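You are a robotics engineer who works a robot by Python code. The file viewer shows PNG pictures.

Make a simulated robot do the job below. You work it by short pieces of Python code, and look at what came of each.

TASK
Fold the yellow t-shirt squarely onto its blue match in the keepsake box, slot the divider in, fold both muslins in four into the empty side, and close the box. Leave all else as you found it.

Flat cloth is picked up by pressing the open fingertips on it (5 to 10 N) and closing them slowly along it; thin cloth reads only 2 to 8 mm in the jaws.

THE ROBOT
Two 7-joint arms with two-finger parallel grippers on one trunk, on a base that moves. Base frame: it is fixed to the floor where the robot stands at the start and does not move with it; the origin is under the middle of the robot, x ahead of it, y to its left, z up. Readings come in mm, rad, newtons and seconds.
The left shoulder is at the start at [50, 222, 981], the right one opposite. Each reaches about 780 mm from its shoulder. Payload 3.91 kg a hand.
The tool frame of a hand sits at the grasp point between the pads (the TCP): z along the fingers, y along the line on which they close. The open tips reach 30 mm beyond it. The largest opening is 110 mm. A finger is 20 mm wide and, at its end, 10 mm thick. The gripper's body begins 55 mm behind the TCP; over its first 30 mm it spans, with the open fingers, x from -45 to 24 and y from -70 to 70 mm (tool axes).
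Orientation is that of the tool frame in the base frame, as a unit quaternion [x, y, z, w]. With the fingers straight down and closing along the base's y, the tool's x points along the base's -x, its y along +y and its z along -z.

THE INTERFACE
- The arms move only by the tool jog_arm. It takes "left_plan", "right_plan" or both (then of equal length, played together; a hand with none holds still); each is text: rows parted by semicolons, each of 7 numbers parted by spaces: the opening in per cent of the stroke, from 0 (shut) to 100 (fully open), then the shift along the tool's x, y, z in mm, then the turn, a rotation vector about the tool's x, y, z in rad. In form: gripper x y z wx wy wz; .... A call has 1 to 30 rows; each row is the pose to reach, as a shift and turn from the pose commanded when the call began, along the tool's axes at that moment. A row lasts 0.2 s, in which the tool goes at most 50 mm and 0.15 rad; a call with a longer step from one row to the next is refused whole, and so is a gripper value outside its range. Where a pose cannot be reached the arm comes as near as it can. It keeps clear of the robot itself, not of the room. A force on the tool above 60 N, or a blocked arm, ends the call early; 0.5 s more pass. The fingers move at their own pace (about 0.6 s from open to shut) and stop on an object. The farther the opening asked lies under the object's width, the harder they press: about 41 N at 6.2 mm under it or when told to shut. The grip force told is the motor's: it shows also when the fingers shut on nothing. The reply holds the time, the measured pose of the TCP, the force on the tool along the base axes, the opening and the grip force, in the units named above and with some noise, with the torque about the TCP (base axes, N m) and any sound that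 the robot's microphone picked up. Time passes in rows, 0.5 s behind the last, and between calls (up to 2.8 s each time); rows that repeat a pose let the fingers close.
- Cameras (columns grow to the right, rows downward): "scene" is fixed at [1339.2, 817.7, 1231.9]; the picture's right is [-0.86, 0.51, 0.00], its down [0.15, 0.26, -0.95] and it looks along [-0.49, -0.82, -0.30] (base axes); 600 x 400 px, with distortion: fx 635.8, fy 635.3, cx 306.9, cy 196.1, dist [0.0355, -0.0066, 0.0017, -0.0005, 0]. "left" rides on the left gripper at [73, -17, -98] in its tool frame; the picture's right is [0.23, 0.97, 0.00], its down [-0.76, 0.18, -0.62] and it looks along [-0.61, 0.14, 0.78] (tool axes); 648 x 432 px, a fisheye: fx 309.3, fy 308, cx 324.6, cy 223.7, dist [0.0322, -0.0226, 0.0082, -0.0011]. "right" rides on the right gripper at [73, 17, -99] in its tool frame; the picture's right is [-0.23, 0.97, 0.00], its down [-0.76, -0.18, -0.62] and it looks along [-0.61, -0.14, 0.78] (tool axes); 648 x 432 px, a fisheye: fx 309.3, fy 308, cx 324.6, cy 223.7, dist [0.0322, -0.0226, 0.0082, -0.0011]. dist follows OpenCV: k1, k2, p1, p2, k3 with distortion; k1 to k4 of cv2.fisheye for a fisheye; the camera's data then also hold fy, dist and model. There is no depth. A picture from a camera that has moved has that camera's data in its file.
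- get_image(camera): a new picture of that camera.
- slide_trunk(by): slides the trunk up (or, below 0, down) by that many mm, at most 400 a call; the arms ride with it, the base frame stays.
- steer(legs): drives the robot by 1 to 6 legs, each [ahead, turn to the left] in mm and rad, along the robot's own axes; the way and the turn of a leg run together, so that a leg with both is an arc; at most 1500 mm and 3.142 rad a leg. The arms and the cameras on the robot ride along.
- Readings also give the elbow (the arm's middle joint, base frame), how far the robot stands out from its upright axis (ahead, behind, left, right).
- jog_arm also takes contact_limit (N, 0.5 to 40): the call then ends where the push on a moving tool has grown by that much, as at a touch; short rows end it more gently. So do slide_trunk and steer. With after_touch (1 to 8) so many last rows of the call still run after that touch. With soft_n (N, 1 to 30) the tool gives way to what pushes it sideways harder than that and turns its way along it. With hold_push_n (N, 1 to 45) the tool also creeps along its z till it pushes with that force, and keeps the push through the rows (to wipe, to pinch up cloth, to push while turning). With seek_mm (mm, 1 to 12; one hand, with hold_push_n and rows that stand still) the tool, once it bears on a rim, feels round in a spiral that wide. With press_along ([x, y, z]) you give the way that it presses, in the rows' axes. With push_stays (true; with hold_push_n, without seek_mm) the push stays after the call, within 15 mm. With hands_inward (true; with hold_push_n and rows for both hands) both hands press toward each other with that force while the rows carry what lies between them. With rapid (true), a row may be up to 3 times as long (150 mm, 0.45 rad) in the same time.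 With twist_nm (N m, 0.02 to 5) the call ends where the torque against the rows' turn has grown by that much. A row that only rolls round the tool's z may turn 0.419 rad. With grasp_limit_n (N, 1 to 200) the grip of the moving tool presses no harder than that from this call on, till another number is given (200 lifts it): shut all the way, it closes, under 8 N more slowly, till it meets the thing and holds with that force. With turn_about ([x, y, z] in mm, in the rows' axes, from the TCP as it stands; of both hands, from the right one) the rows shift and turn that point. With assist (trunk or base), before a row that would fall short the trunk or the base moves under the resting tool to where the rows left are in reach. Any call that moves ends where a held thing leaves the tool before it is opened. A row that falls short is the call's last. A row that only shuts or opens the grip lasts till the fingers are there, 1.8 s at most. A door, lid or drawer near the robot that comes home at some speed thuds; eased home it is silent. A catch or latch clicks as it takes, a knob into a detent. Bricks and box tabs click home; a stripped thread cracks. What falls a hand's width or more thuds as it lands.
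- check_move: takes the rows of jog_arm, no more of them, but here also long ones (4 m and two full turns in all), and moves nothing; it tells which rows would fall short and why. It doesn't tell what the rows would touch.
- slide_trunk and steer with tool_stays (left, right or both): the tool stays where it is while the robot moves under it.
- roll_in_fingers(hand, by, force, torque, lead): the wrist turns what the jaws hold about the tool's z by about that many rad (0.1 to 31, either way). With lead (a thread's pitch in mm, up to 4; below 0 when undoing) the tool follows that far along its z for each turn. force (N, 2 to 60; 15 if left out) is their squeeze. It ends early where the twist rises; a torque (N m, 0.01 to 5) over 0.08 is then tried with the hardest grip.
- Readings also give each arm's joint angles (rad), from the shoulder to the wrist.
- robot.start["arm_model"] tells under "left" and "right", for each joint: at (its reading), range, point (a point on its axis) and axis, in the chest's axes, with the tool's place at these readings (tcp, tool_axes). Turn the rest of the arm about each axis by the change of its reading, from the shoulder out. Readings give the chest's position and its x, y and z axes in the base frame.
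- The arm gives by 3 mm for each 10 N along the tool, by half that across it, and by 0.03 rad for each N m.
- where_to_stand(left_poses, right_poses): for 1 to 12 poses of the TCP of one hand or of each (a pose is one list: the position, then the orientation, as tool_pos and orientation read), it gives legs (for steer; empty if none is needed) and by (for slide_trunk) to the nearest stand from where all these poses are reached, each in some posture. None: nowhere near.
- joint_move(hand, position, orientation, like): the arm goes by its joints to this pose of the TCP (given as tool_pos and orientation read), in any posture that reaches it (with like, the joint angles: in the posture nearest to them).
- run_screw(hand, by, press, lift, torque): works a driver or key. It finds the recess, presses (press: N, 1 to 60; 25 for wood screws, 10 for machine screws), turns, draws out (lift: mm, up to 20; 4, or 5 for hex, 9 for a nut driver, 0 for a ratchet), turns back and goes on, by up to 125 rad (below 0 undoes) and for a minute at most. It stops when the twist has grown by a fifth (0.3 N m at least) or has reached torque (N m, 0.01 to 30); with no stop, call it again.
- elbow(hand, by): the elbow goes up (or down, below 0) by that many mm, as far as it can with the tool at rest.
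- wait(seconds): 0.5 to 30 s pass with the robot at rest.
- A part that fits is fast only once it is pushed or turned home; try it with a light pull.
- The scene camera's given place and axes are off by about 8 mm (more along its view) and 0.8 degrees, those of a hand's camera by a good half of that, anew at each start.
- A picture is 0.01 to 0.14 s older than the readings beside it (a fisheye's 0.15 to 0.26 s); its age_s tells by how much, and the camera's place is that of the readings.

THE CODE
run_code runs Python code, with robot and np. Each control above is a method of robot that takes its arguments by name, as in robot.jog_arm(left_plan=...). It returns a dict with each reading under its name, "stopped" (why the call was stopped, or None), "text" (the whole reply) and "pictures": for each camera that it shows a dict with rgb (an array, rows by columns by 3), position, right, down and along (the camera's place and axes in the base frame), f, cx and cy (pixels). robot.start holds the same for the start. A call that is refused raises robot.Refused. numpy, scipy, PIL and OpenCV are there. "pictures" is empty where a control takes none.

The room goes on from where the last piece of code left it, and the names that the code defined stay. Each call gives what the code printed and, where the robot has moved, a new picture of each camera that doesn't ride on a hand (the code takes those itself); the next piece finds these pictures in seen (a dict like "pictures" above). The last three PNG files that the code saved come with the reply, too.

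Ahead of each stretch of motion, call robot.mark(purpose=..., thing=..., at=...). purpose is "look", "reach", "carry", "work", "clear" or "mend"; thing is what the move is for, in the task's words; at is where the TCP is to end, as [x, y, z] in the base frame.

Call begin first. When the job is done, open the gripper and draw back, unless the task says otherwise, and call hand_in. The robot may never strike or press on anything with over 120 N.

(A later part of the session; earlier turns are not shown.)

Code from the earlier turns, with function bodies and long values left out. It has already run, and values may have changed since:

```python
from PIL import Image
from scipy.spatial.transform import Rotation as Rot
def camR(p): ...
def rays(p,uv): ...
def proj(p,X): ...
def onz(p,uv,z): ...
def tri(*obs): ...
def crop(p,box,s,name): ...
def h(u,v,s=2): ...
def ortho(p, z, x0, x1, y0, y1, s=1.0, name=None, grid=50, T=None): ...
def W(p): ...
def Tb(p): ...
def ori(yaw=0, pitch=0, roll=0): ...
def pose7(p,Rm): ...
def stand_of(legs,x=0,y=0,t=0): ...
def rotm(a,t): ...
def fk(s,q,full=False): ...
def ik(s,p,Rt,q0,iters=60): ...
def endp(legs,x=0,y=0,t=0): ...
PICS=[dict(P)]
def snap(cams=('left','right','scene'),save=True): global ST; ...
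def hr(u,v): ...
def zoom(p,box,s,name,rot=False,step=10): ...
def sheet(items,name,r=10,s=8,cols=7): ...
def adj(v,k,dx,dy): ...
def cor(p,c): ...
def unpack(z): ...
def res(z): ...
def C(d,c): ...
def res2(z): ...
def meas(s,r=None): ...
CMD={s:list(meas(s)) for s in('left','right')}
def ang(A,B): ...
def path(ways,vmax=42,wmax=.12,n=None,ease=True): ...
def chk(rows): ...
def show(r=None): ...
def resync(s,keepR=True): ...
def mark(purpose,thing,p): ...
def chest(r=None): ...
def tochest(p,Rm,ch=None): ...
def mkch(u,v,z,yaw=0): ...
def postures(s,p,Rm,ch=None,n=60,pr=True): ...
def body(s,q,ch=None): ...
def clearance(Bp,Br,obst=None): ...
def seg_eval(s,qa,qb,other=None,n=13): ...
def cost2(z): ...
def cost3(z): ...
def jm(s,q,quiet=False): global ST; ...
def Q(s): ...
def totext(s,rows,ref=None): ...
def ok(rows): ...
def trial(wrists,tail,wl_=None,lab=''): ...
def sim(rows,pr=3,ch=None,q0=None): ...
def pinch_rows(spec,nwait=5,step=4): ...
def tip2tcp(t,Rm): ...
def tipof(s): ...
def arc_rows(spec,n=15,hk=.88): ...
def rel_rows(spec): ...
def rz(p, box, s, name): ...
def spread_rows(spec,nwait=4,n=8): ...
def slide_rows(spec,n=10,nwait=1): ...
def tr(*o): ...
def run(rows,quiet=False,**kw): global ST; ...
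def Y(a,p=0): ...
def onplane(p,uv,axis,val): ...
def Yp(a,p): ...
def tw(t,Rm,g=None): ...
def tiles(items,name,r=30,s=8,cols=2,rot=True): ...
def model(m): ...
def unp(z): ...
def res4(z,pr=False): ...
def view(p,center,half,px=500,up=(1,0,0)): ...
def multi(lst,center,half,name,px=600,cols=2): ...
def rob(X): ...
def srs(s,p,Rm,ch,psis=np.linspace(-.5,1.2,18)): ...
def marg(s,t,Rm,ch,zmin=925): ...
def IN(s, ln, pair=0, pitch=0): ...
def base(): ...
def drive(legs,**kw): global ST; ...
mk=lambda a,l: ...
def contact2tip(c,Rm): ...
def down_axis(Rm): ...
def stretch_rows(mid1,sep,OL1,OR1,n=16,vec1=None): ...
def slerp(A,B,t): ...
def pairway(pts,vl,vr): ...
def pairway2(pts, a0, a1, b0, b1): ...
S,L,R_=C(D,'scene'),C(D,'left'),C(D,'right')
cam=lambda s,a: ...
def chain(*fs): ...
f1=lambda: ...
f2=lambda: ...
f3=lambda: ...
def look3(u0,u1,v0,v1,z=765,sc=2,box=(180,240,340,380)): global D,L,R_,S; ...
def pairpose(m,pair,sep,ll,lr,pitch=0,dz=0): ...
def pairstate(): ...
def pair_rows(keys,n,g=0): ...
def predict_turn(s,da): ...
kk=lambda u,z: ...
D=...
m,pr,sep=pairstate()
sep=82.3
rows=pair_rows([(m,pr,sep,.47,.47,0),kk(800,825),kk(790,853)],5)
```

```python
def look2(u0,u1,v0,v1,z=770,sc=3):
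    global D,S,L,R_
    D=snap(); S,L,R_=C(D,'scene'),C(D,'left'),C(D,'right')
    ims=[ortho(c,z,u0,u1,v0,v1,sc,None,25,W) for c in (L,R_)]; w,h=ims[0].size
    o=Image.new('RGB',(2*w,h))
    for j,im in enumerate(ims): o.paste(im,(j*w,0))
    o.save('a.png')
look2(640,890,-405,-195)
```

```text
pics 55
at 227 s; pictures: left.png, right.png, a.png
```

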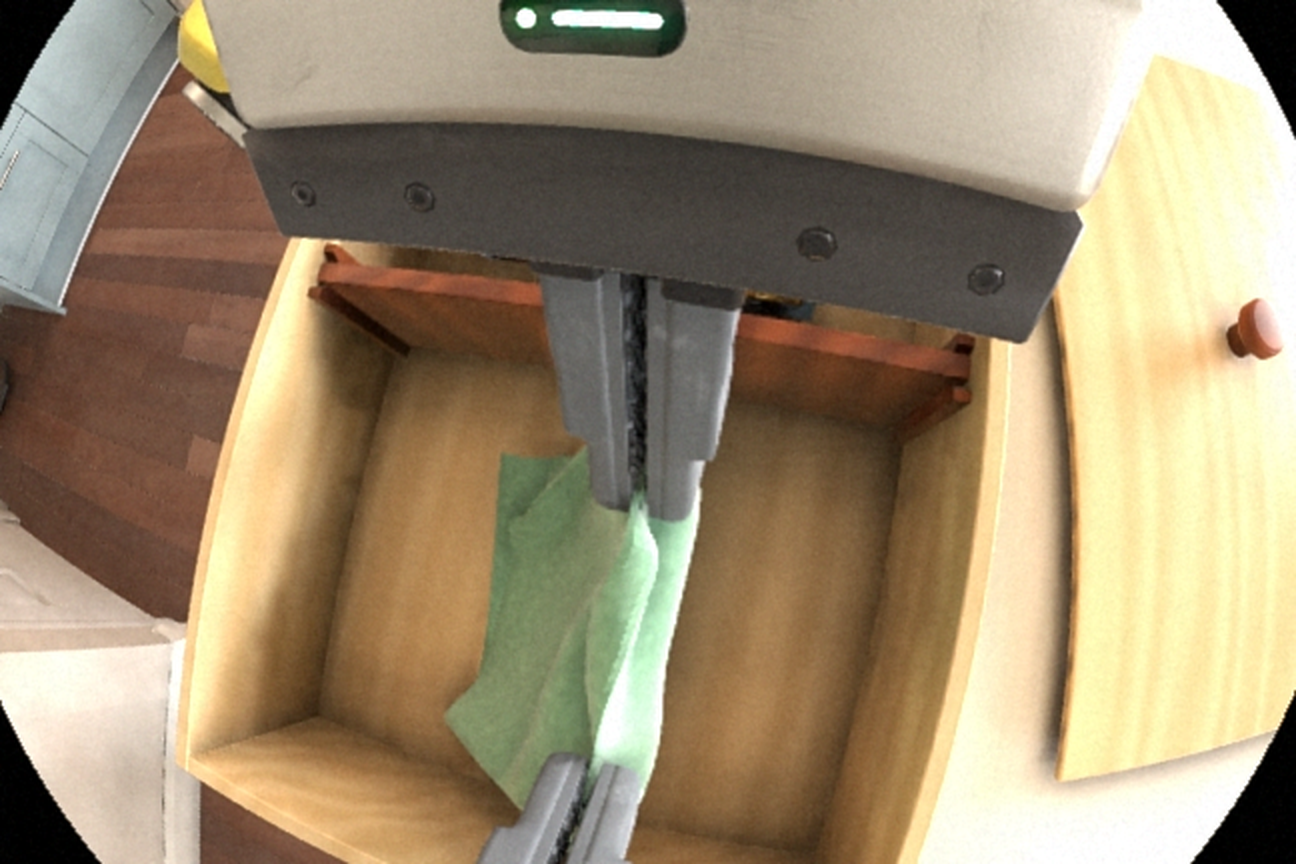

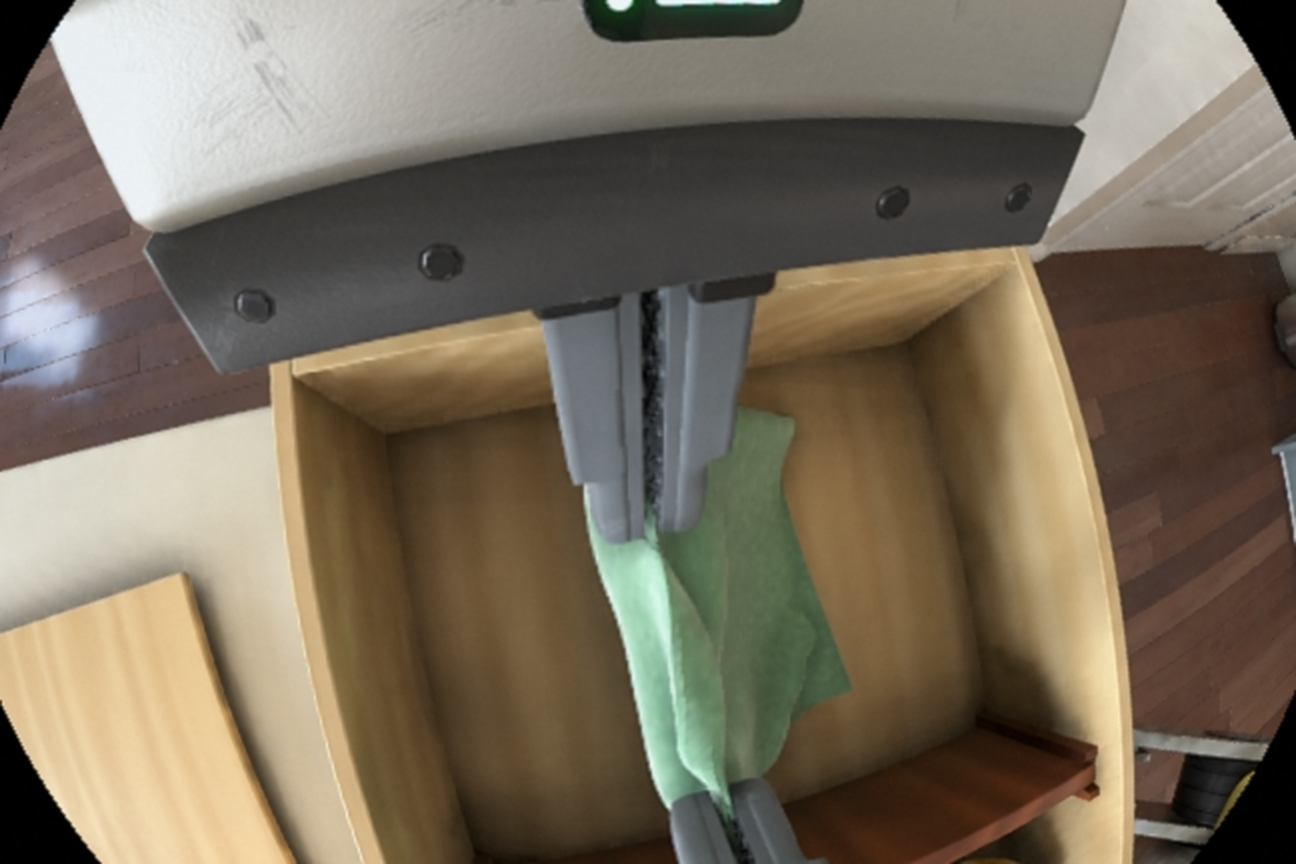

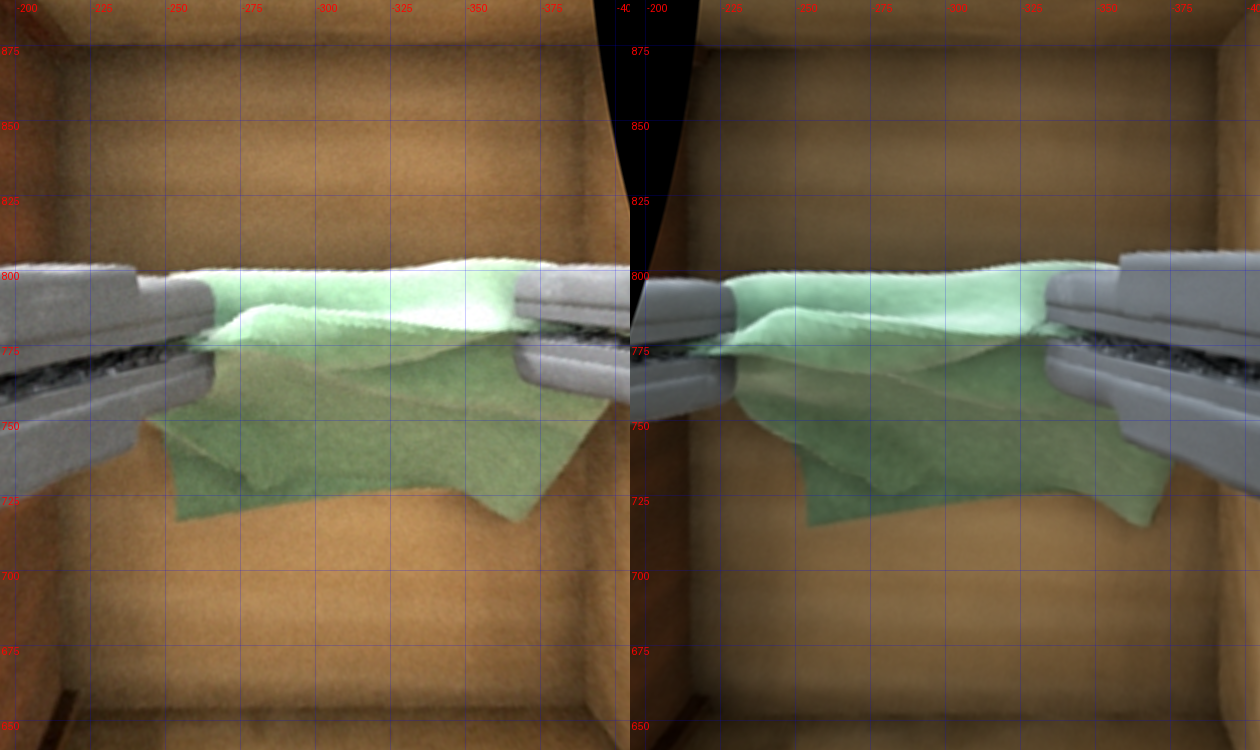

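```python
m,pr,sep=pairstate(); sep=82.3
rows=pair_rows([(m,pr,sep,.47,.47,0),kk(816,843),kk(837,822),kk(849,802)],7)
if ok(rows):
    mark('carry','green muslin',rows['left'][-1][0]); run(rows)
```

```text
check 7 rows: every row is in reach
left  pos [ 847.4 -247.7  828.6] err [-1.3 -0.5 -0.1] aerr 0.007 F [-0.   0.9  1.8] grip 2.6 41.4N elbow [ 810.  110. 1083.] q [1.963, -0.126, -2.154, 1.129, -0.855, 0.766, -0.112]
right pos [ 849.6 -356.6  828.2] err [ 0.3  0.2 -0.5] aerr 0.004 F [-1.3  1.5  0.3] grip 2.3 41.0N elbow [ 581. -339.  990.] q [1.604, 0.461, -1.585, 0.634, -1.103, 1.731, -1.833]
stopped: None | chest [444. 109. 981.] | time_s: 228.5 / left joints allow a turn about the tool's z of: [2.967, -3.491] / right joints allow a turn about the tool's z of: [4.887, -1.047]
at 229 s; pictures: scene
```

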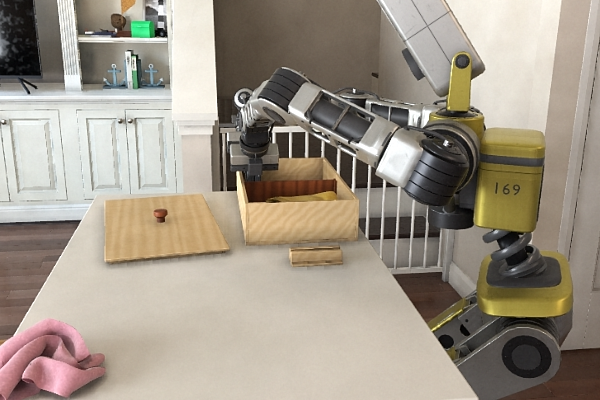

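```python
look2(640,890,-405,-195)
```

```text
pics 56
at 229 s; pictures: left.png, right.png, a.png
```

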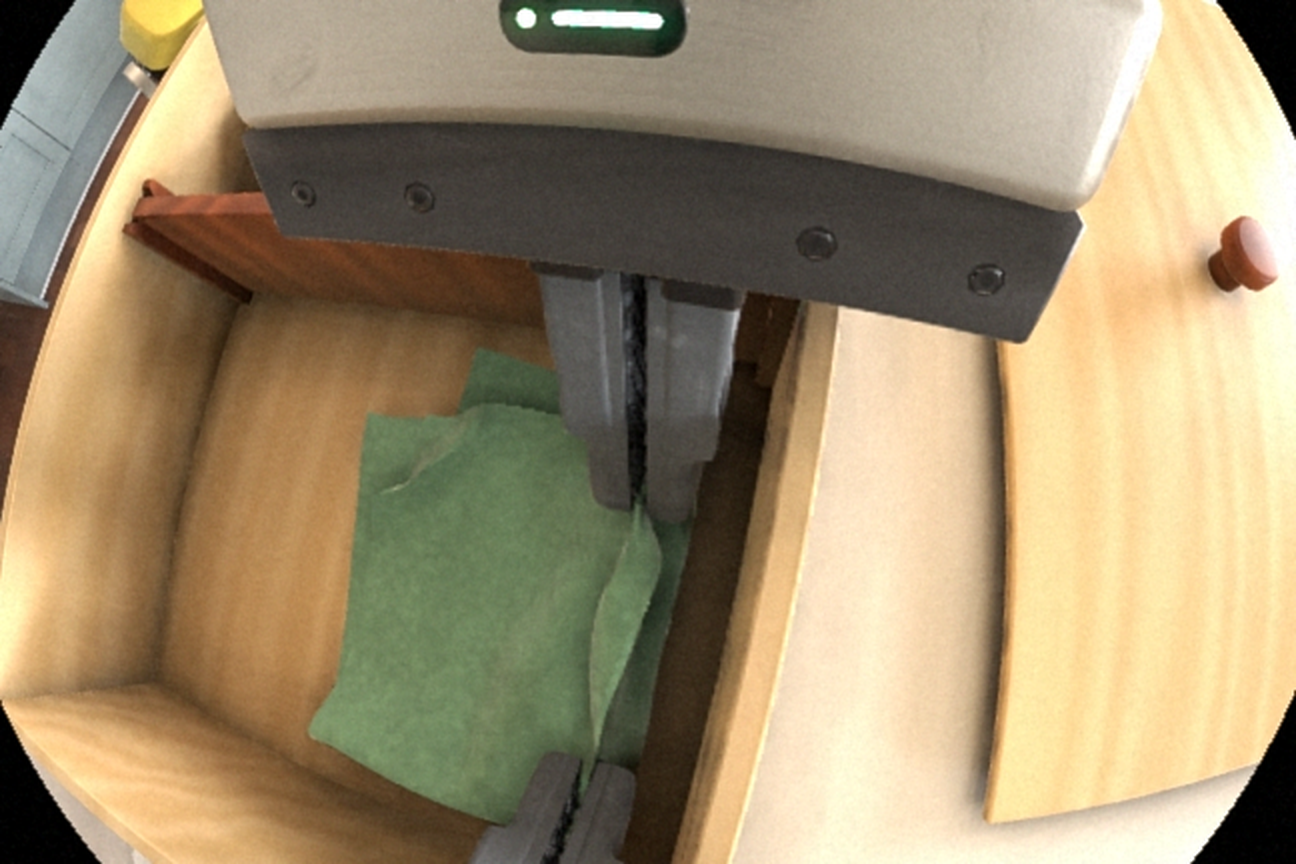

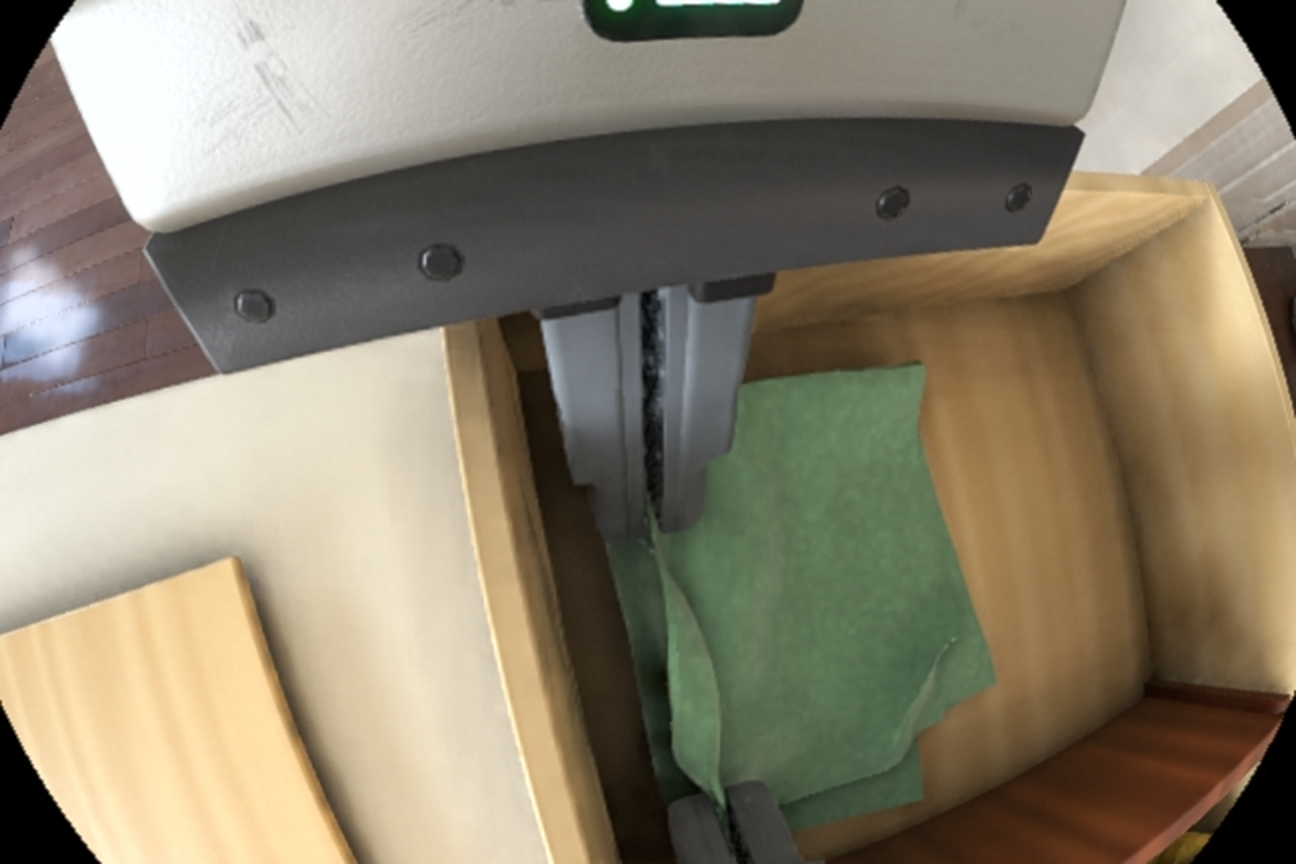

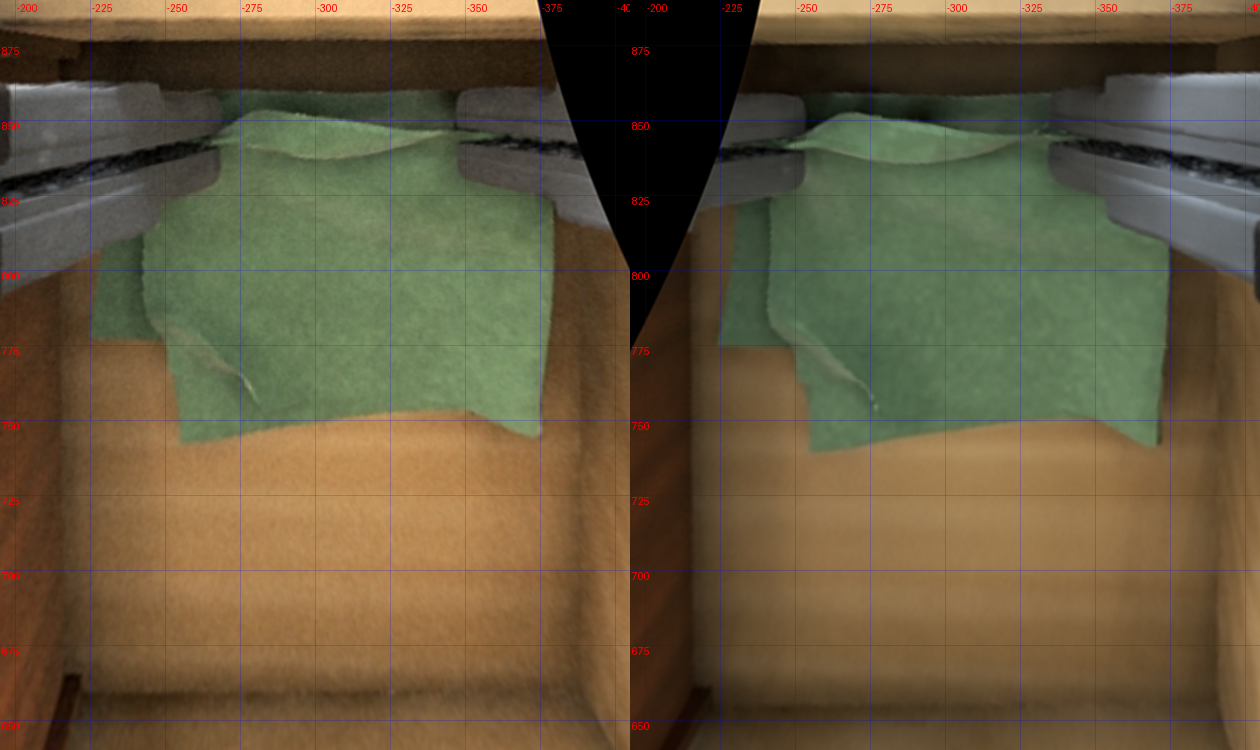

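```python
r1=lambda:rel_rows({s:[((-1,0,0),13),((-1,0,0),13),((-1,0,6),13),((-1,0,20),13)] for s in CMD})
r2=lambda:path({'left':[(CMD['left'][0]+[-4,6,45],None,15),(CMD['left'][0]+[-30,22,100],None,30)],'right':[(CMD['right'][0]+[-4,-6,45],None,15),(CMD['right'][0]+[-30,-10,100],None,30)]},vmax=34)
rows=chain(r1,r2)
if ok(rows):
    mark('clear','green muslin',rows['left'][-1][0]); run(rows)
```

```text
check 9 rows: every row is in reach
left  pos [ 816.4 -225.3  948.7] err [-1.4 -0.1 -0. ] aerr 0.003 F [1.4 3.5 2.2] grip 30.7 0.3N elbow [ 790.  146. 1154.] q [2.22, -0.047, -2.04, 1.243, -0.764, 0.932, -0.049]
right pos [ 818.  -366.6  948.1] err [-0.3  0.1 -0.6] aerr 0.003 F [ 0.1 -0.6 -0.8] grip 30.7 0.1N elbow [ 560. -348. 1045.] q [1.808, 0.524, -1.539, 0.677, -1.082, 1.941, -1.742]
stopped: None | chest [444. 109. 982.] | time_s: 231.0 / left joints allow a turn about the tool's z of: [3.142, -3.491] / right joints allow a turn about the tool's z of: [4.887, -1.222]
at 231 s; pictures: scene
```

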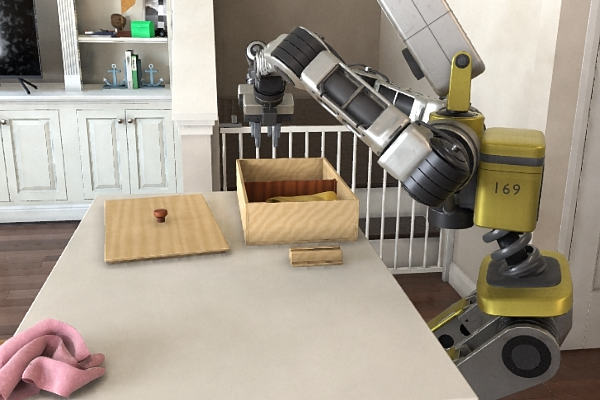

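```python
look2(640,890,-405,-195,z=775)
```

```text
pics 57
at 231 s; pictures: left.png, right.png, a.png
```

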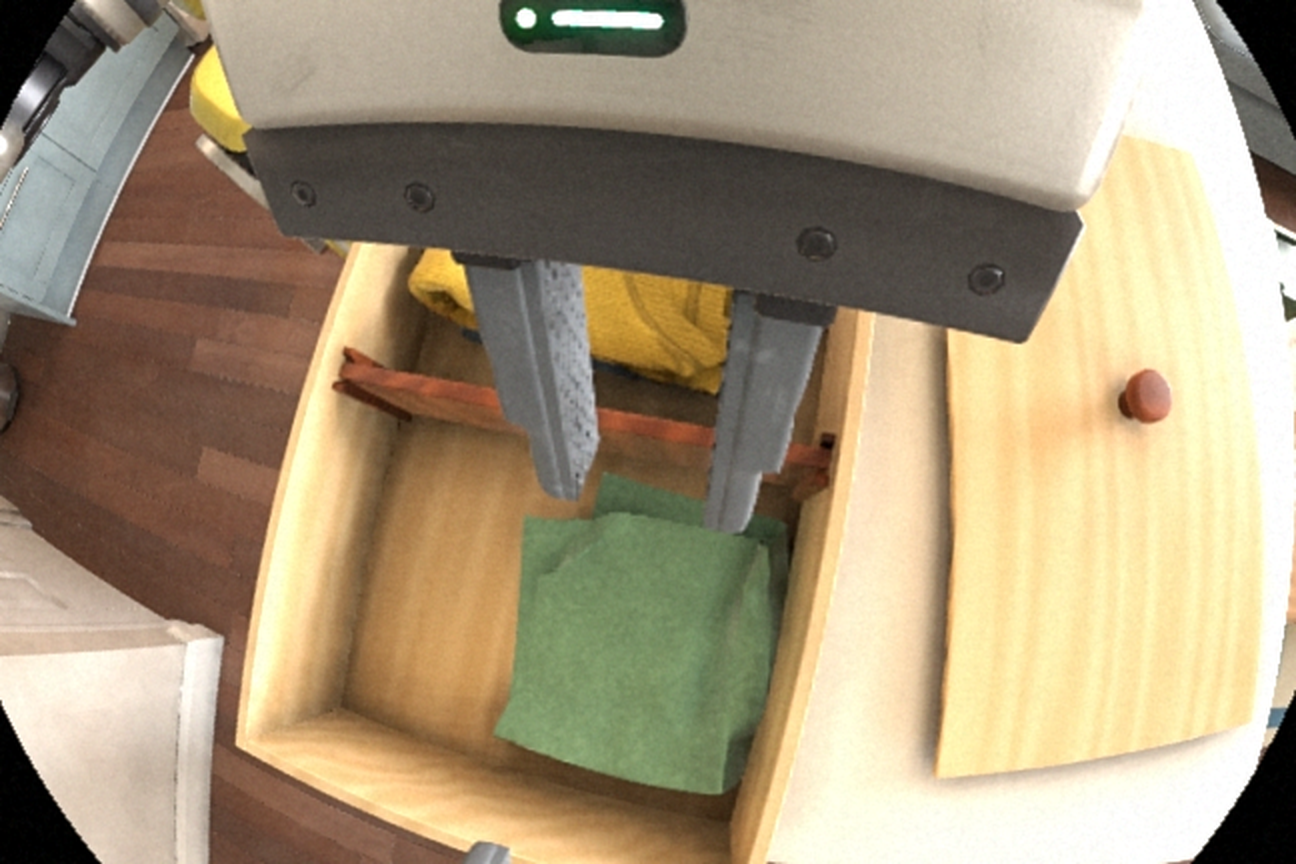

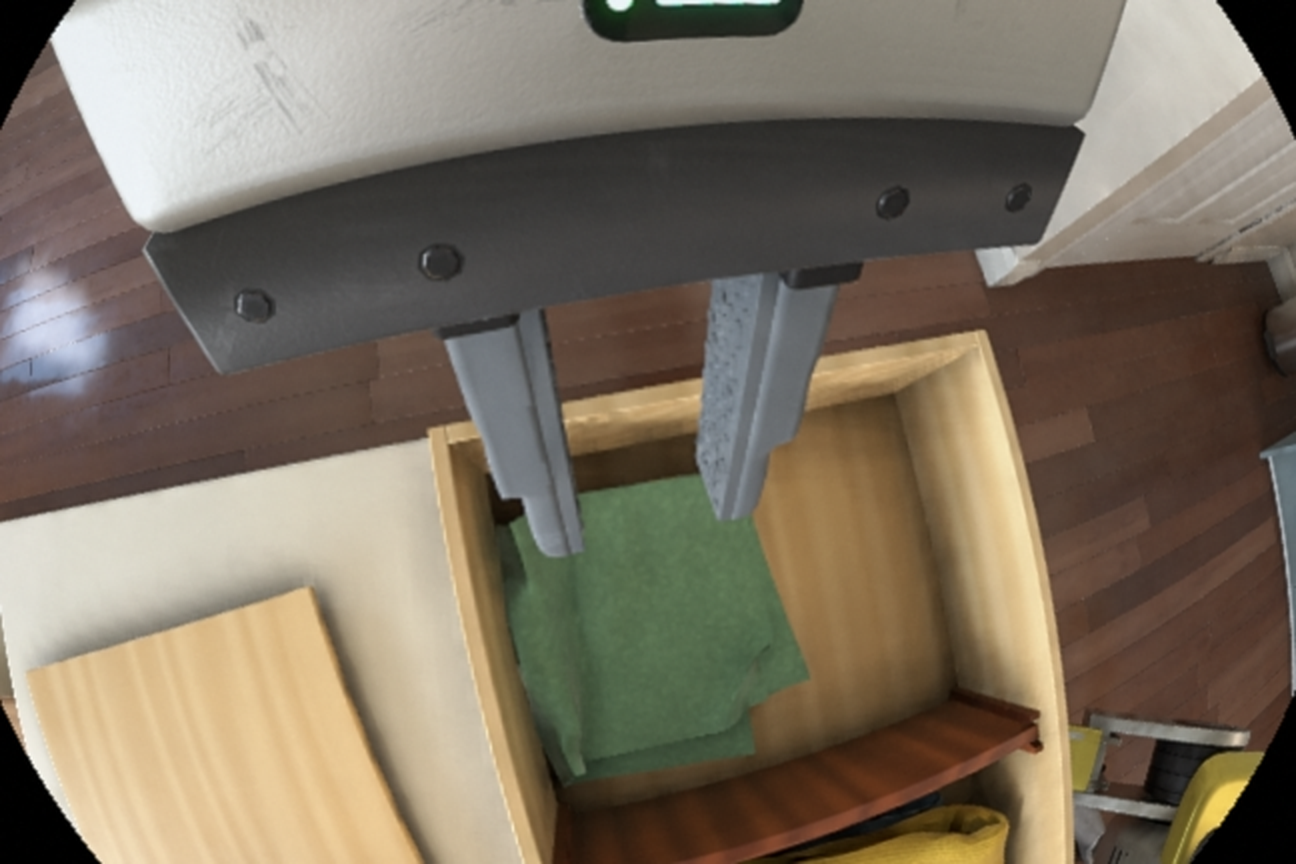

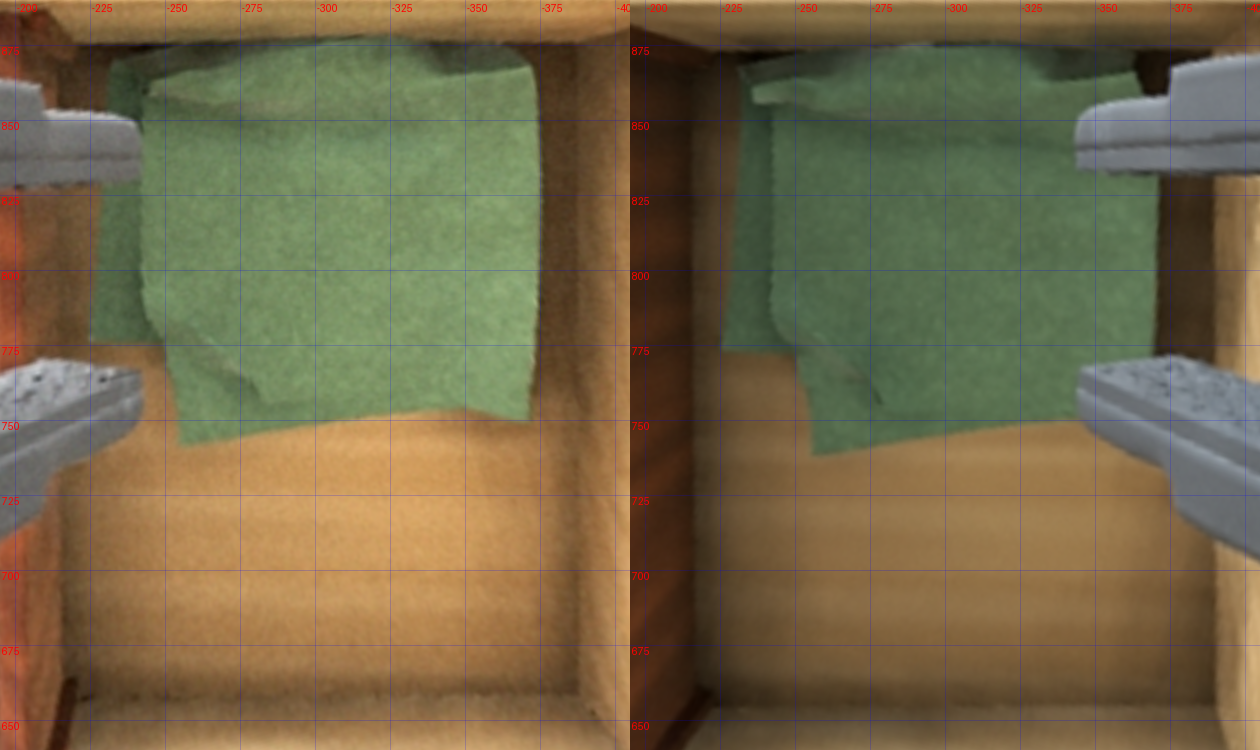

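```python
ob=multi([(33,'left'),(42,'right'),(42,'left'),(57,'scene')],(1140,420,775),75,'a.png',px=650,cols=2)
ims=[ortho(C(PICS[i],c),764,1070,1260,370,550,3.5,None,25,W) for i,c in ((42,'right'),(42,'left'))]
o=Image.new('RGB',(ims[0].width*2,ims[0].height)); o.paste(ims[0],(0,0)); o.paste(ims[1],(ims[0].width,0)); o.save('b.png')
```

```text
at 231 s; pictures: a.png, b.png
```

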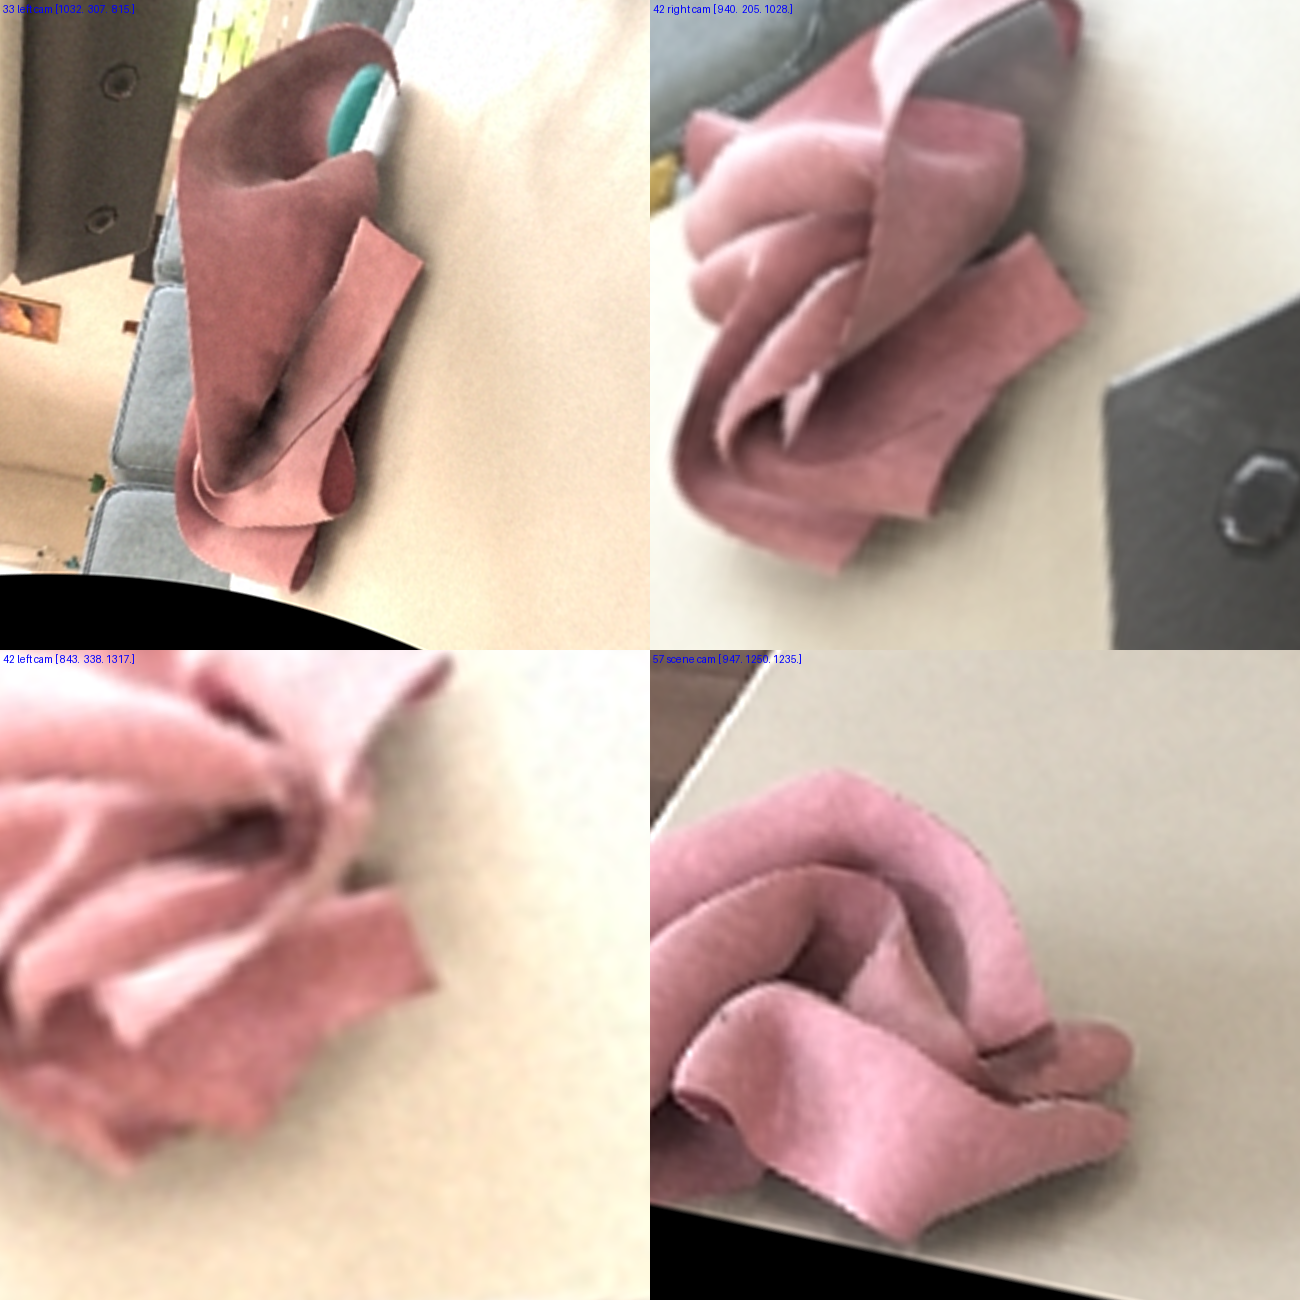

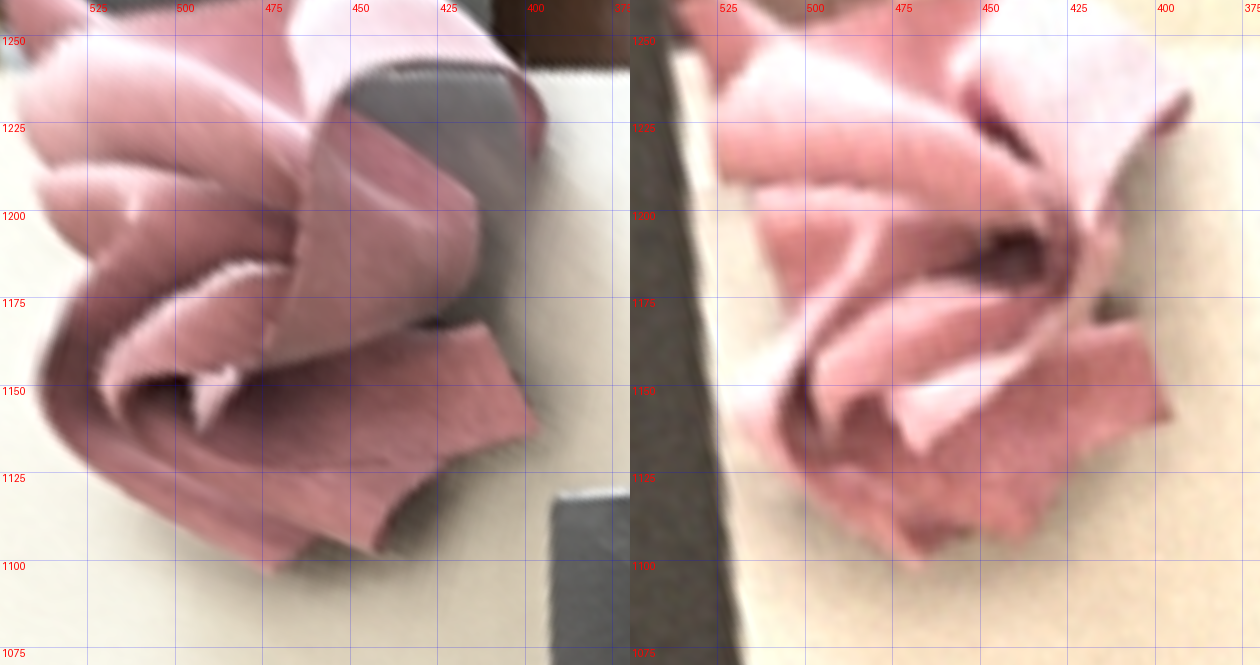

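```python
print('c1',tr(ob(424,263),ob(1088,316)),'ridge',tr(ob(361,217),ob(1032,233)),'edge',tr(ob(374,368),ob(1000,385)),'tube',tr(ob(335,517),ob(935,517)))
Rz=lambda a:Rot.from_euler('z',a).as_matrix()
for h in (.1,.15,.2):
    c=mkch(443.7,108.6,981,h)
    print(h,'pick',[(az,pt,round(float(marg('left',(1143,412,768),Rz(az)@ori(np.pi,pt),c)),2)) for az in (.3,.43) for pt in (.5,.6,.7,.8)])
    print('  mid',round(float(marg('left',(925,300,765),IN('left',.42,-np.pi/2),c)),2),round(float(marg('left',(910,300,910),IN('left',.42,-np.pi/2),c)),2),round(float(marg('right',(842,300,765),IN('right',.54,-np.pi/2),c)),2),
     'setdown',round(float(marg('left',(928,405,775),ori(0,0,.2),c)),2),round(float(marg('right',(932,185,778),IN('right',.36,0,-.42),c)),2),'rev',round(float(marg('left',(770,405,842),ori(0,0,0),c)),2),round(float(marg('right',(770,185,842),IN('right',.3,0,.1),c)),2))
```

```text
c1 (array([1140.3,  396.5,  761.4]), [1.1, 1.1]) ridge (array([1161. ,  404.4,  771.7]), [0.8, 0.8]) edge (array([1131.1,  422.3,  762.4]), [0.9, 0.9]) tube (array([1101.7,  439.6,  765.6]), [1.1, 1.1])
0.1 pick [(0.3, 0.5, 0.54), (0.3, 0.6, 0.76), (0.3, 0.7, 0.8), (0.3, 0.8, 0.69), (0.43, 0.5, 0.47), (0.43, 0.6, 0.71), (0.43, 0.7, 0.77), (0.43, 0.8, 0.66)]
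  mid 0.3 0.14 0.14 setdown 0.5 0.53 rev 0.38 0.44
0.15 pick [(0.3, 0.5, 0.29), (0.3, 0.6, 0.63), (0.3, 0.7, 0.73), (0.3, 0.8, 0.72), (0.43, 0.5, -1.0), (0.43, 0.6, 0.56), (0.43, 0.7, 0.67), (0.43, 0.8, 0.68)]
  mid 0.27 0.12 0.19 setdown 0.52 0.61 rev 0.42 0.4
0.2 pick [(0.3, 0.5, -1.0), (0.3, 0.6, 0.45), (0.3, 0.7, 0.62), (0.3, 0.8, 0.68), (0.43, 0.5, -1.0), (0.43, 0.6, 0.34), (0.43, 0.7, 0.55), (0.43, 0.8, 0.61)]
  mid 0.22 0.08 0.25 setdown 0.49 0.65 rev 0.46 0.36
at 231 s; pictures: none, as the robot has not moved
```

```python
da=.15-base()[2]
mark('reach','pink muslin',predict_turn('left',da)); drive([[0,da]]); print(tipof('left'),tipof('right'))
OP2=Rz(.36)@ori(np.pi,.68)
RD=IN('right',1.35)
hov=np.array([1143,411,768])-70*OP2[:,2]+[0,0,10]
rows=path({'left':[tw((990,230,925),slerp(CMD['left'][1],OP2,.55),28),tw(hov,OP2,26)],'right':[tw((950,0,975),slerp(CMD['right'][1],RD,.55),40),tw((880,90,1030),RD,44)]},vmax=42,wmax=.13)
sim(rows,4); ok(rows)
```

```text
left  pos [941.5  57.9 948.5] err [-1.1 -1.2 -0.3] aerr 0.004 F [1.1 3.  1.1] grip 30.7 0.1N elbow [ 702.  342. 1153.] q [2.218, -0.049, -2.04, 1.241, -0.764, 0.932, -0.049]
right pos [1026.3  -55.2  948. ] err [-0.1 -0.2 -0.8] aerr 0.003 F [-0.4  1.2  0.2] grip 30.7 0.0N elbow [ 806. -192. 1045.] q [1.808, 0.524, -1.539, 0.675, -1.082, 1.941, -1.744]
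stopped: None | chest [444. 109. 982.] | time_s: 233.3
base [443.82 108.55   0.16]
[949.59  46.94 921.75] [1018.24  -44.23  921.25]
left 0 [942.  74. 949.] [ 2.26 -0.01 -2.08  1.31 -0.78  0.89  0.02] elbow [ 695.  353. 1162.] 0 0.0
left 4 [961. 188. 950.] [ 2.46  0.12 -2.36  1.56 -0.87  0.68  0.46] elbow [ 650.  390. 1204.] 0 0.0
left 8 [1012.  306.  924.] [ 2.39  0.19 -2.53  1.51 -1.16  0.65  0.91] elbow [ 660.  414. 1187.] 0 0.0
left 12 [1084.  389.  856.] [ 2.07  0.19 -2.53  1.14 -1.35  0.71  1.11] elbow [ 714.  423. 1108.] 0 0.0
right 0 [1020.  -55.  952.] [ 1.8   0.57 -1.51  0.74 -1.04  1.92 -1.68] elbow [ 802. -204. 1042.] 0 0.0
right 4 [975. -36. 980.] [ 1.72  0.85 -1.37  1.17 -0.78  1.67 -1.31] elbow [ 767. -278. 1017.] 0 0.0
right 8 [ 922.    7. 1012.] [ 1.63  1.07 -1.28  1.62 -0.59  1.22 -1.05] elbow [ 724. -327.  996.] 0 0.0
right 12 [ 880.   61. 1037.] [ 1.59  1.14 -1.27  1.94 -0.55  0.79 -0.86] elbow [ 709. -340.  991.] 0 0.0
check 13 rows: every row is in reach
at 233 s; pictures: scene
```

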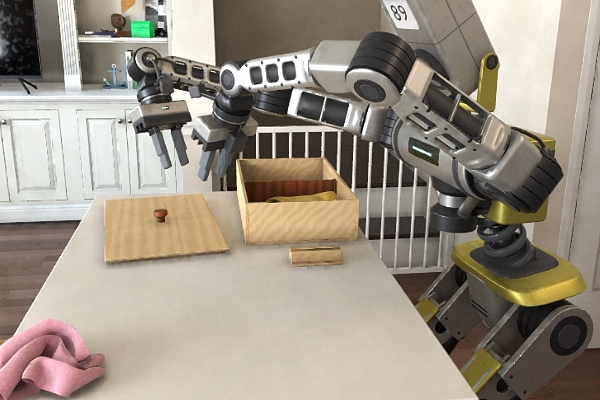

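```python
mark('reach','pink muslin',rows['left'][-1][0]); run(rows)
```

```text
left  pos [1085.   388.1  855.6] err [ 0.9 -0.7 -0.2] aerr 0.006 F [ 0.5  1.2 -1.1] grip 27.7 0.1N elbow [ 716.  458. 1069.] q [1.918, 0.326, -2.171, 1.126, -1.669, 0.915, 1.114]
right pos [ 879.2   60.5 1036.3] err [-0.8 -0.2 -0.3] aerr 0.003 F [-0.5 -1.2 -2.6] grip 43.6 0.1N elbow [ 708. -341.  990.] q [1.587, 1.145, -1.26, 1.937, -0.555, 0.787, -0.862]
stopped: None | chest [444. 109. 982.] | time_s: 236.4 / left joints allow a turn about the tool's z of: [4.014, -1.92] / right joints allow a turn about the tool's z of: [4.538, -2.618]
at 236 s; pictures: scene
```

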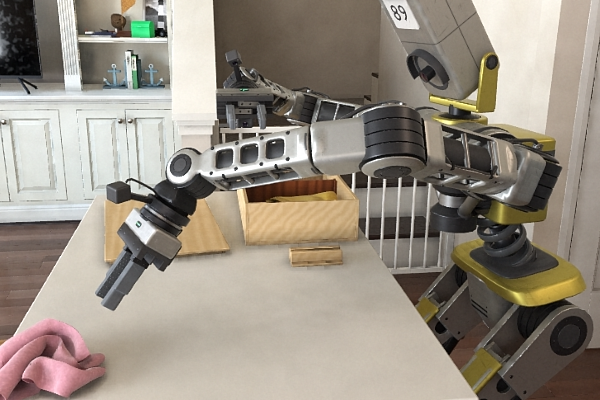

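```python
D=snap(); i=len(PICS)-1
ortho(C(D,'left'),763,1080,1200,360,480,7,'a.png',10,W)
ob=multi([(33,'left'),(i,'left')],(1142,415,770),50,'b.png',px=650,cols=2)
```

```text
pics 58
at 236 s; pictures: right.png, a.png, b.png
```

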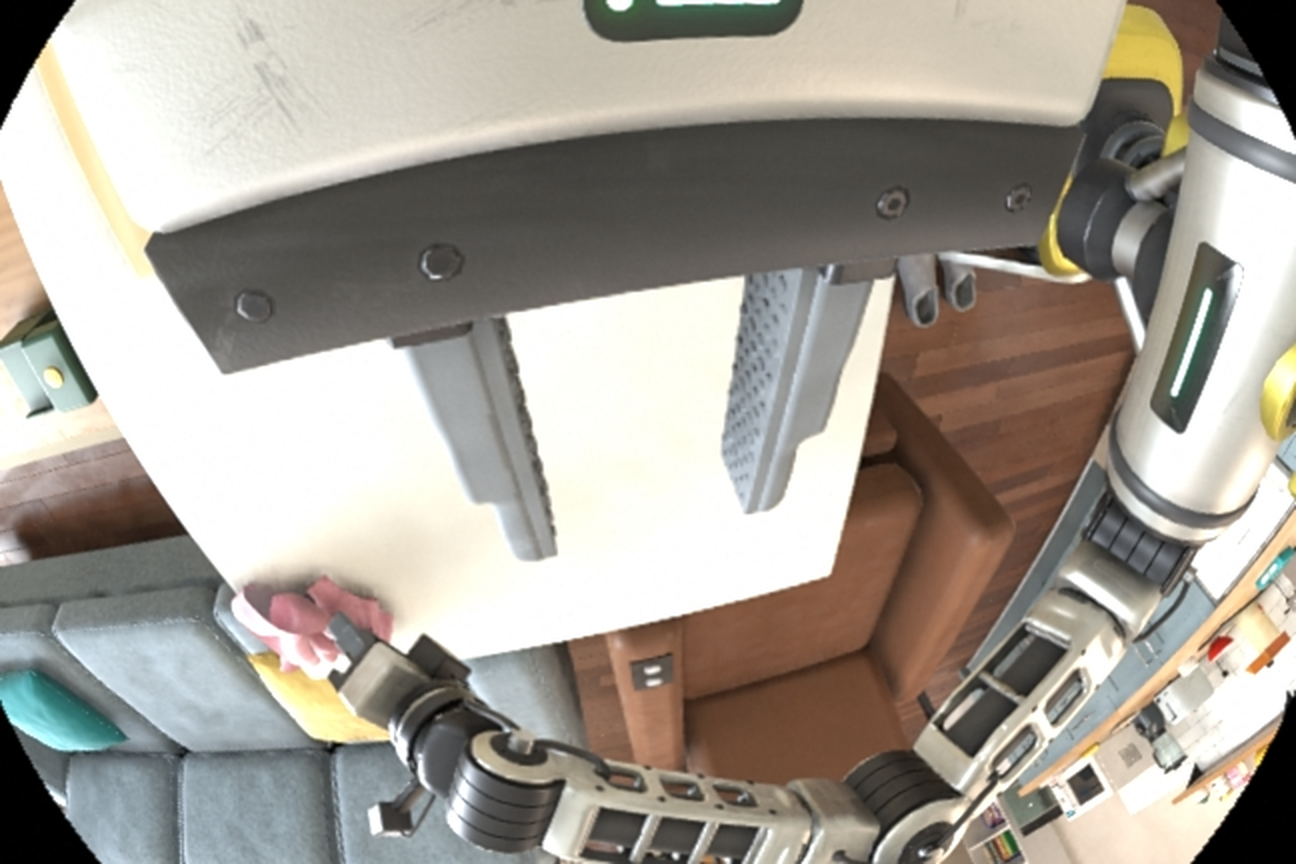

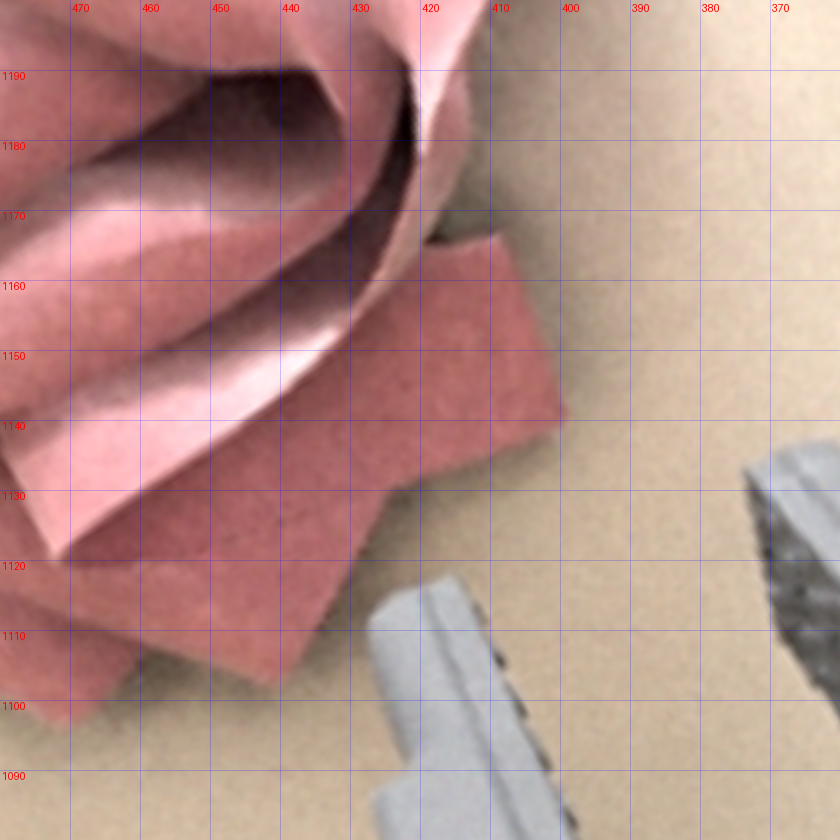

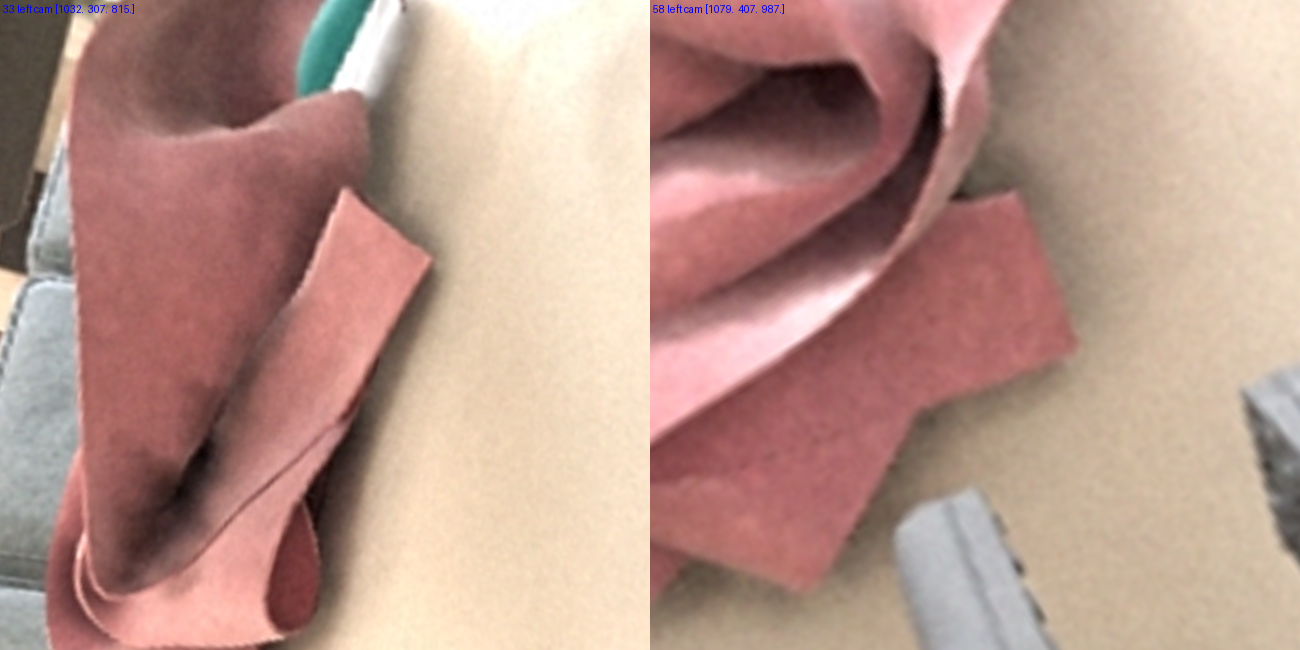

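```python
print('c1',tr(ob(433,262),ob(1078,348)),'c2',tr(ob(345,186),ob(1016,191)),'e',tr(ob(350,415),ob(920,408)))
e=np.array([-.352,.936,0]); n=np.array([.936,.352,0])
cm=np.array([1139.5,398,766.5])+21*e+9*n
t=contact2tip(cm,OP2); print(cm,t)
rows=path({'left':[tw(t-22*OP2[:,2]+[0,0,4],OP2,23),tw(t,OP2,23)]},vmax=20)
if ok(rows):
    mark('reach','pink muslin',rows['left'][-1][0]); run(rows)
    rows=pinch_rows({'left':None},nwait=4,step=3.3)
    mark('work','pink muslin',CMD['left'][0]); run(rows,hold_push_n=7,press_along=[float(x) for x in down_axis(OP2)])
    D=snap()
```

```text
c1 (array([1141.6,  398. ,  760.1]), [1.2, 1.2]) c2 (array([1165. ,  407.5,  769.6]), [1.3, 1.3]) e (array([1131.5,  423.2,  762.4]), [1.0, 1.0])
[1140.53  420.82  766.5 ] [1147.45  423.43  772.47]
check 6 rows: every row is in reach
left  pos [1130.5  416.1  795.8] err [ 0.7 -0.7 -0. ] aerr 0.004 F [1.4 1.8 0. ] grip 21.4 0.1N elbow [ 741.  427. 1004.] q [1.682, 0.209, -2.121, 0.71, -1.606, 0.806, 0.869]
right pos [ 879.5   60.6 1036.1] err [-0.5 -0.1 -0.5] aerr 0.002 F [-0.  -0.8 -2.9] grip 43.6 0.0N elbow [ 709. -340.  990.] q [1.587, 1.143, -1.26, 1.936, -0.555, 0.789, -0.864]
stopped: None | chest [444. 109. 982.] | time_s: 238.2 / left joints allow a turn about the tool's z of: [3.84, -2.094]
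left  pos [1130.8  416.7  791. ] err [ 1.  -0.  -4.8] aerr 0.012 F [2.9 1.9 6.7] grip 8.2 19.0N elbow [ 742.  425. 1001.] q [1.674, 0.204, -2.129, 0.707, -1.625, 0.796, 0.892]
right pos [ 879.    60.3 1036.3] err [-1.  -0.4 -0.3] aerr 0.003 F [ 0.2 -1.  -2.9] grip 43.6 0.0N elbow [ 709. -340.  990.] q [1.587, 1.143, -1.26, 1.936, -0.555, 0.789, -0.864]
stopped: None | chest [443. 108. 982.] | time_s: 245.8 / left joints allow a turn about the tool's z of: [3.84, -2.094]
pics 59
at 246 s; pictures: scene, left.png, right.png
```

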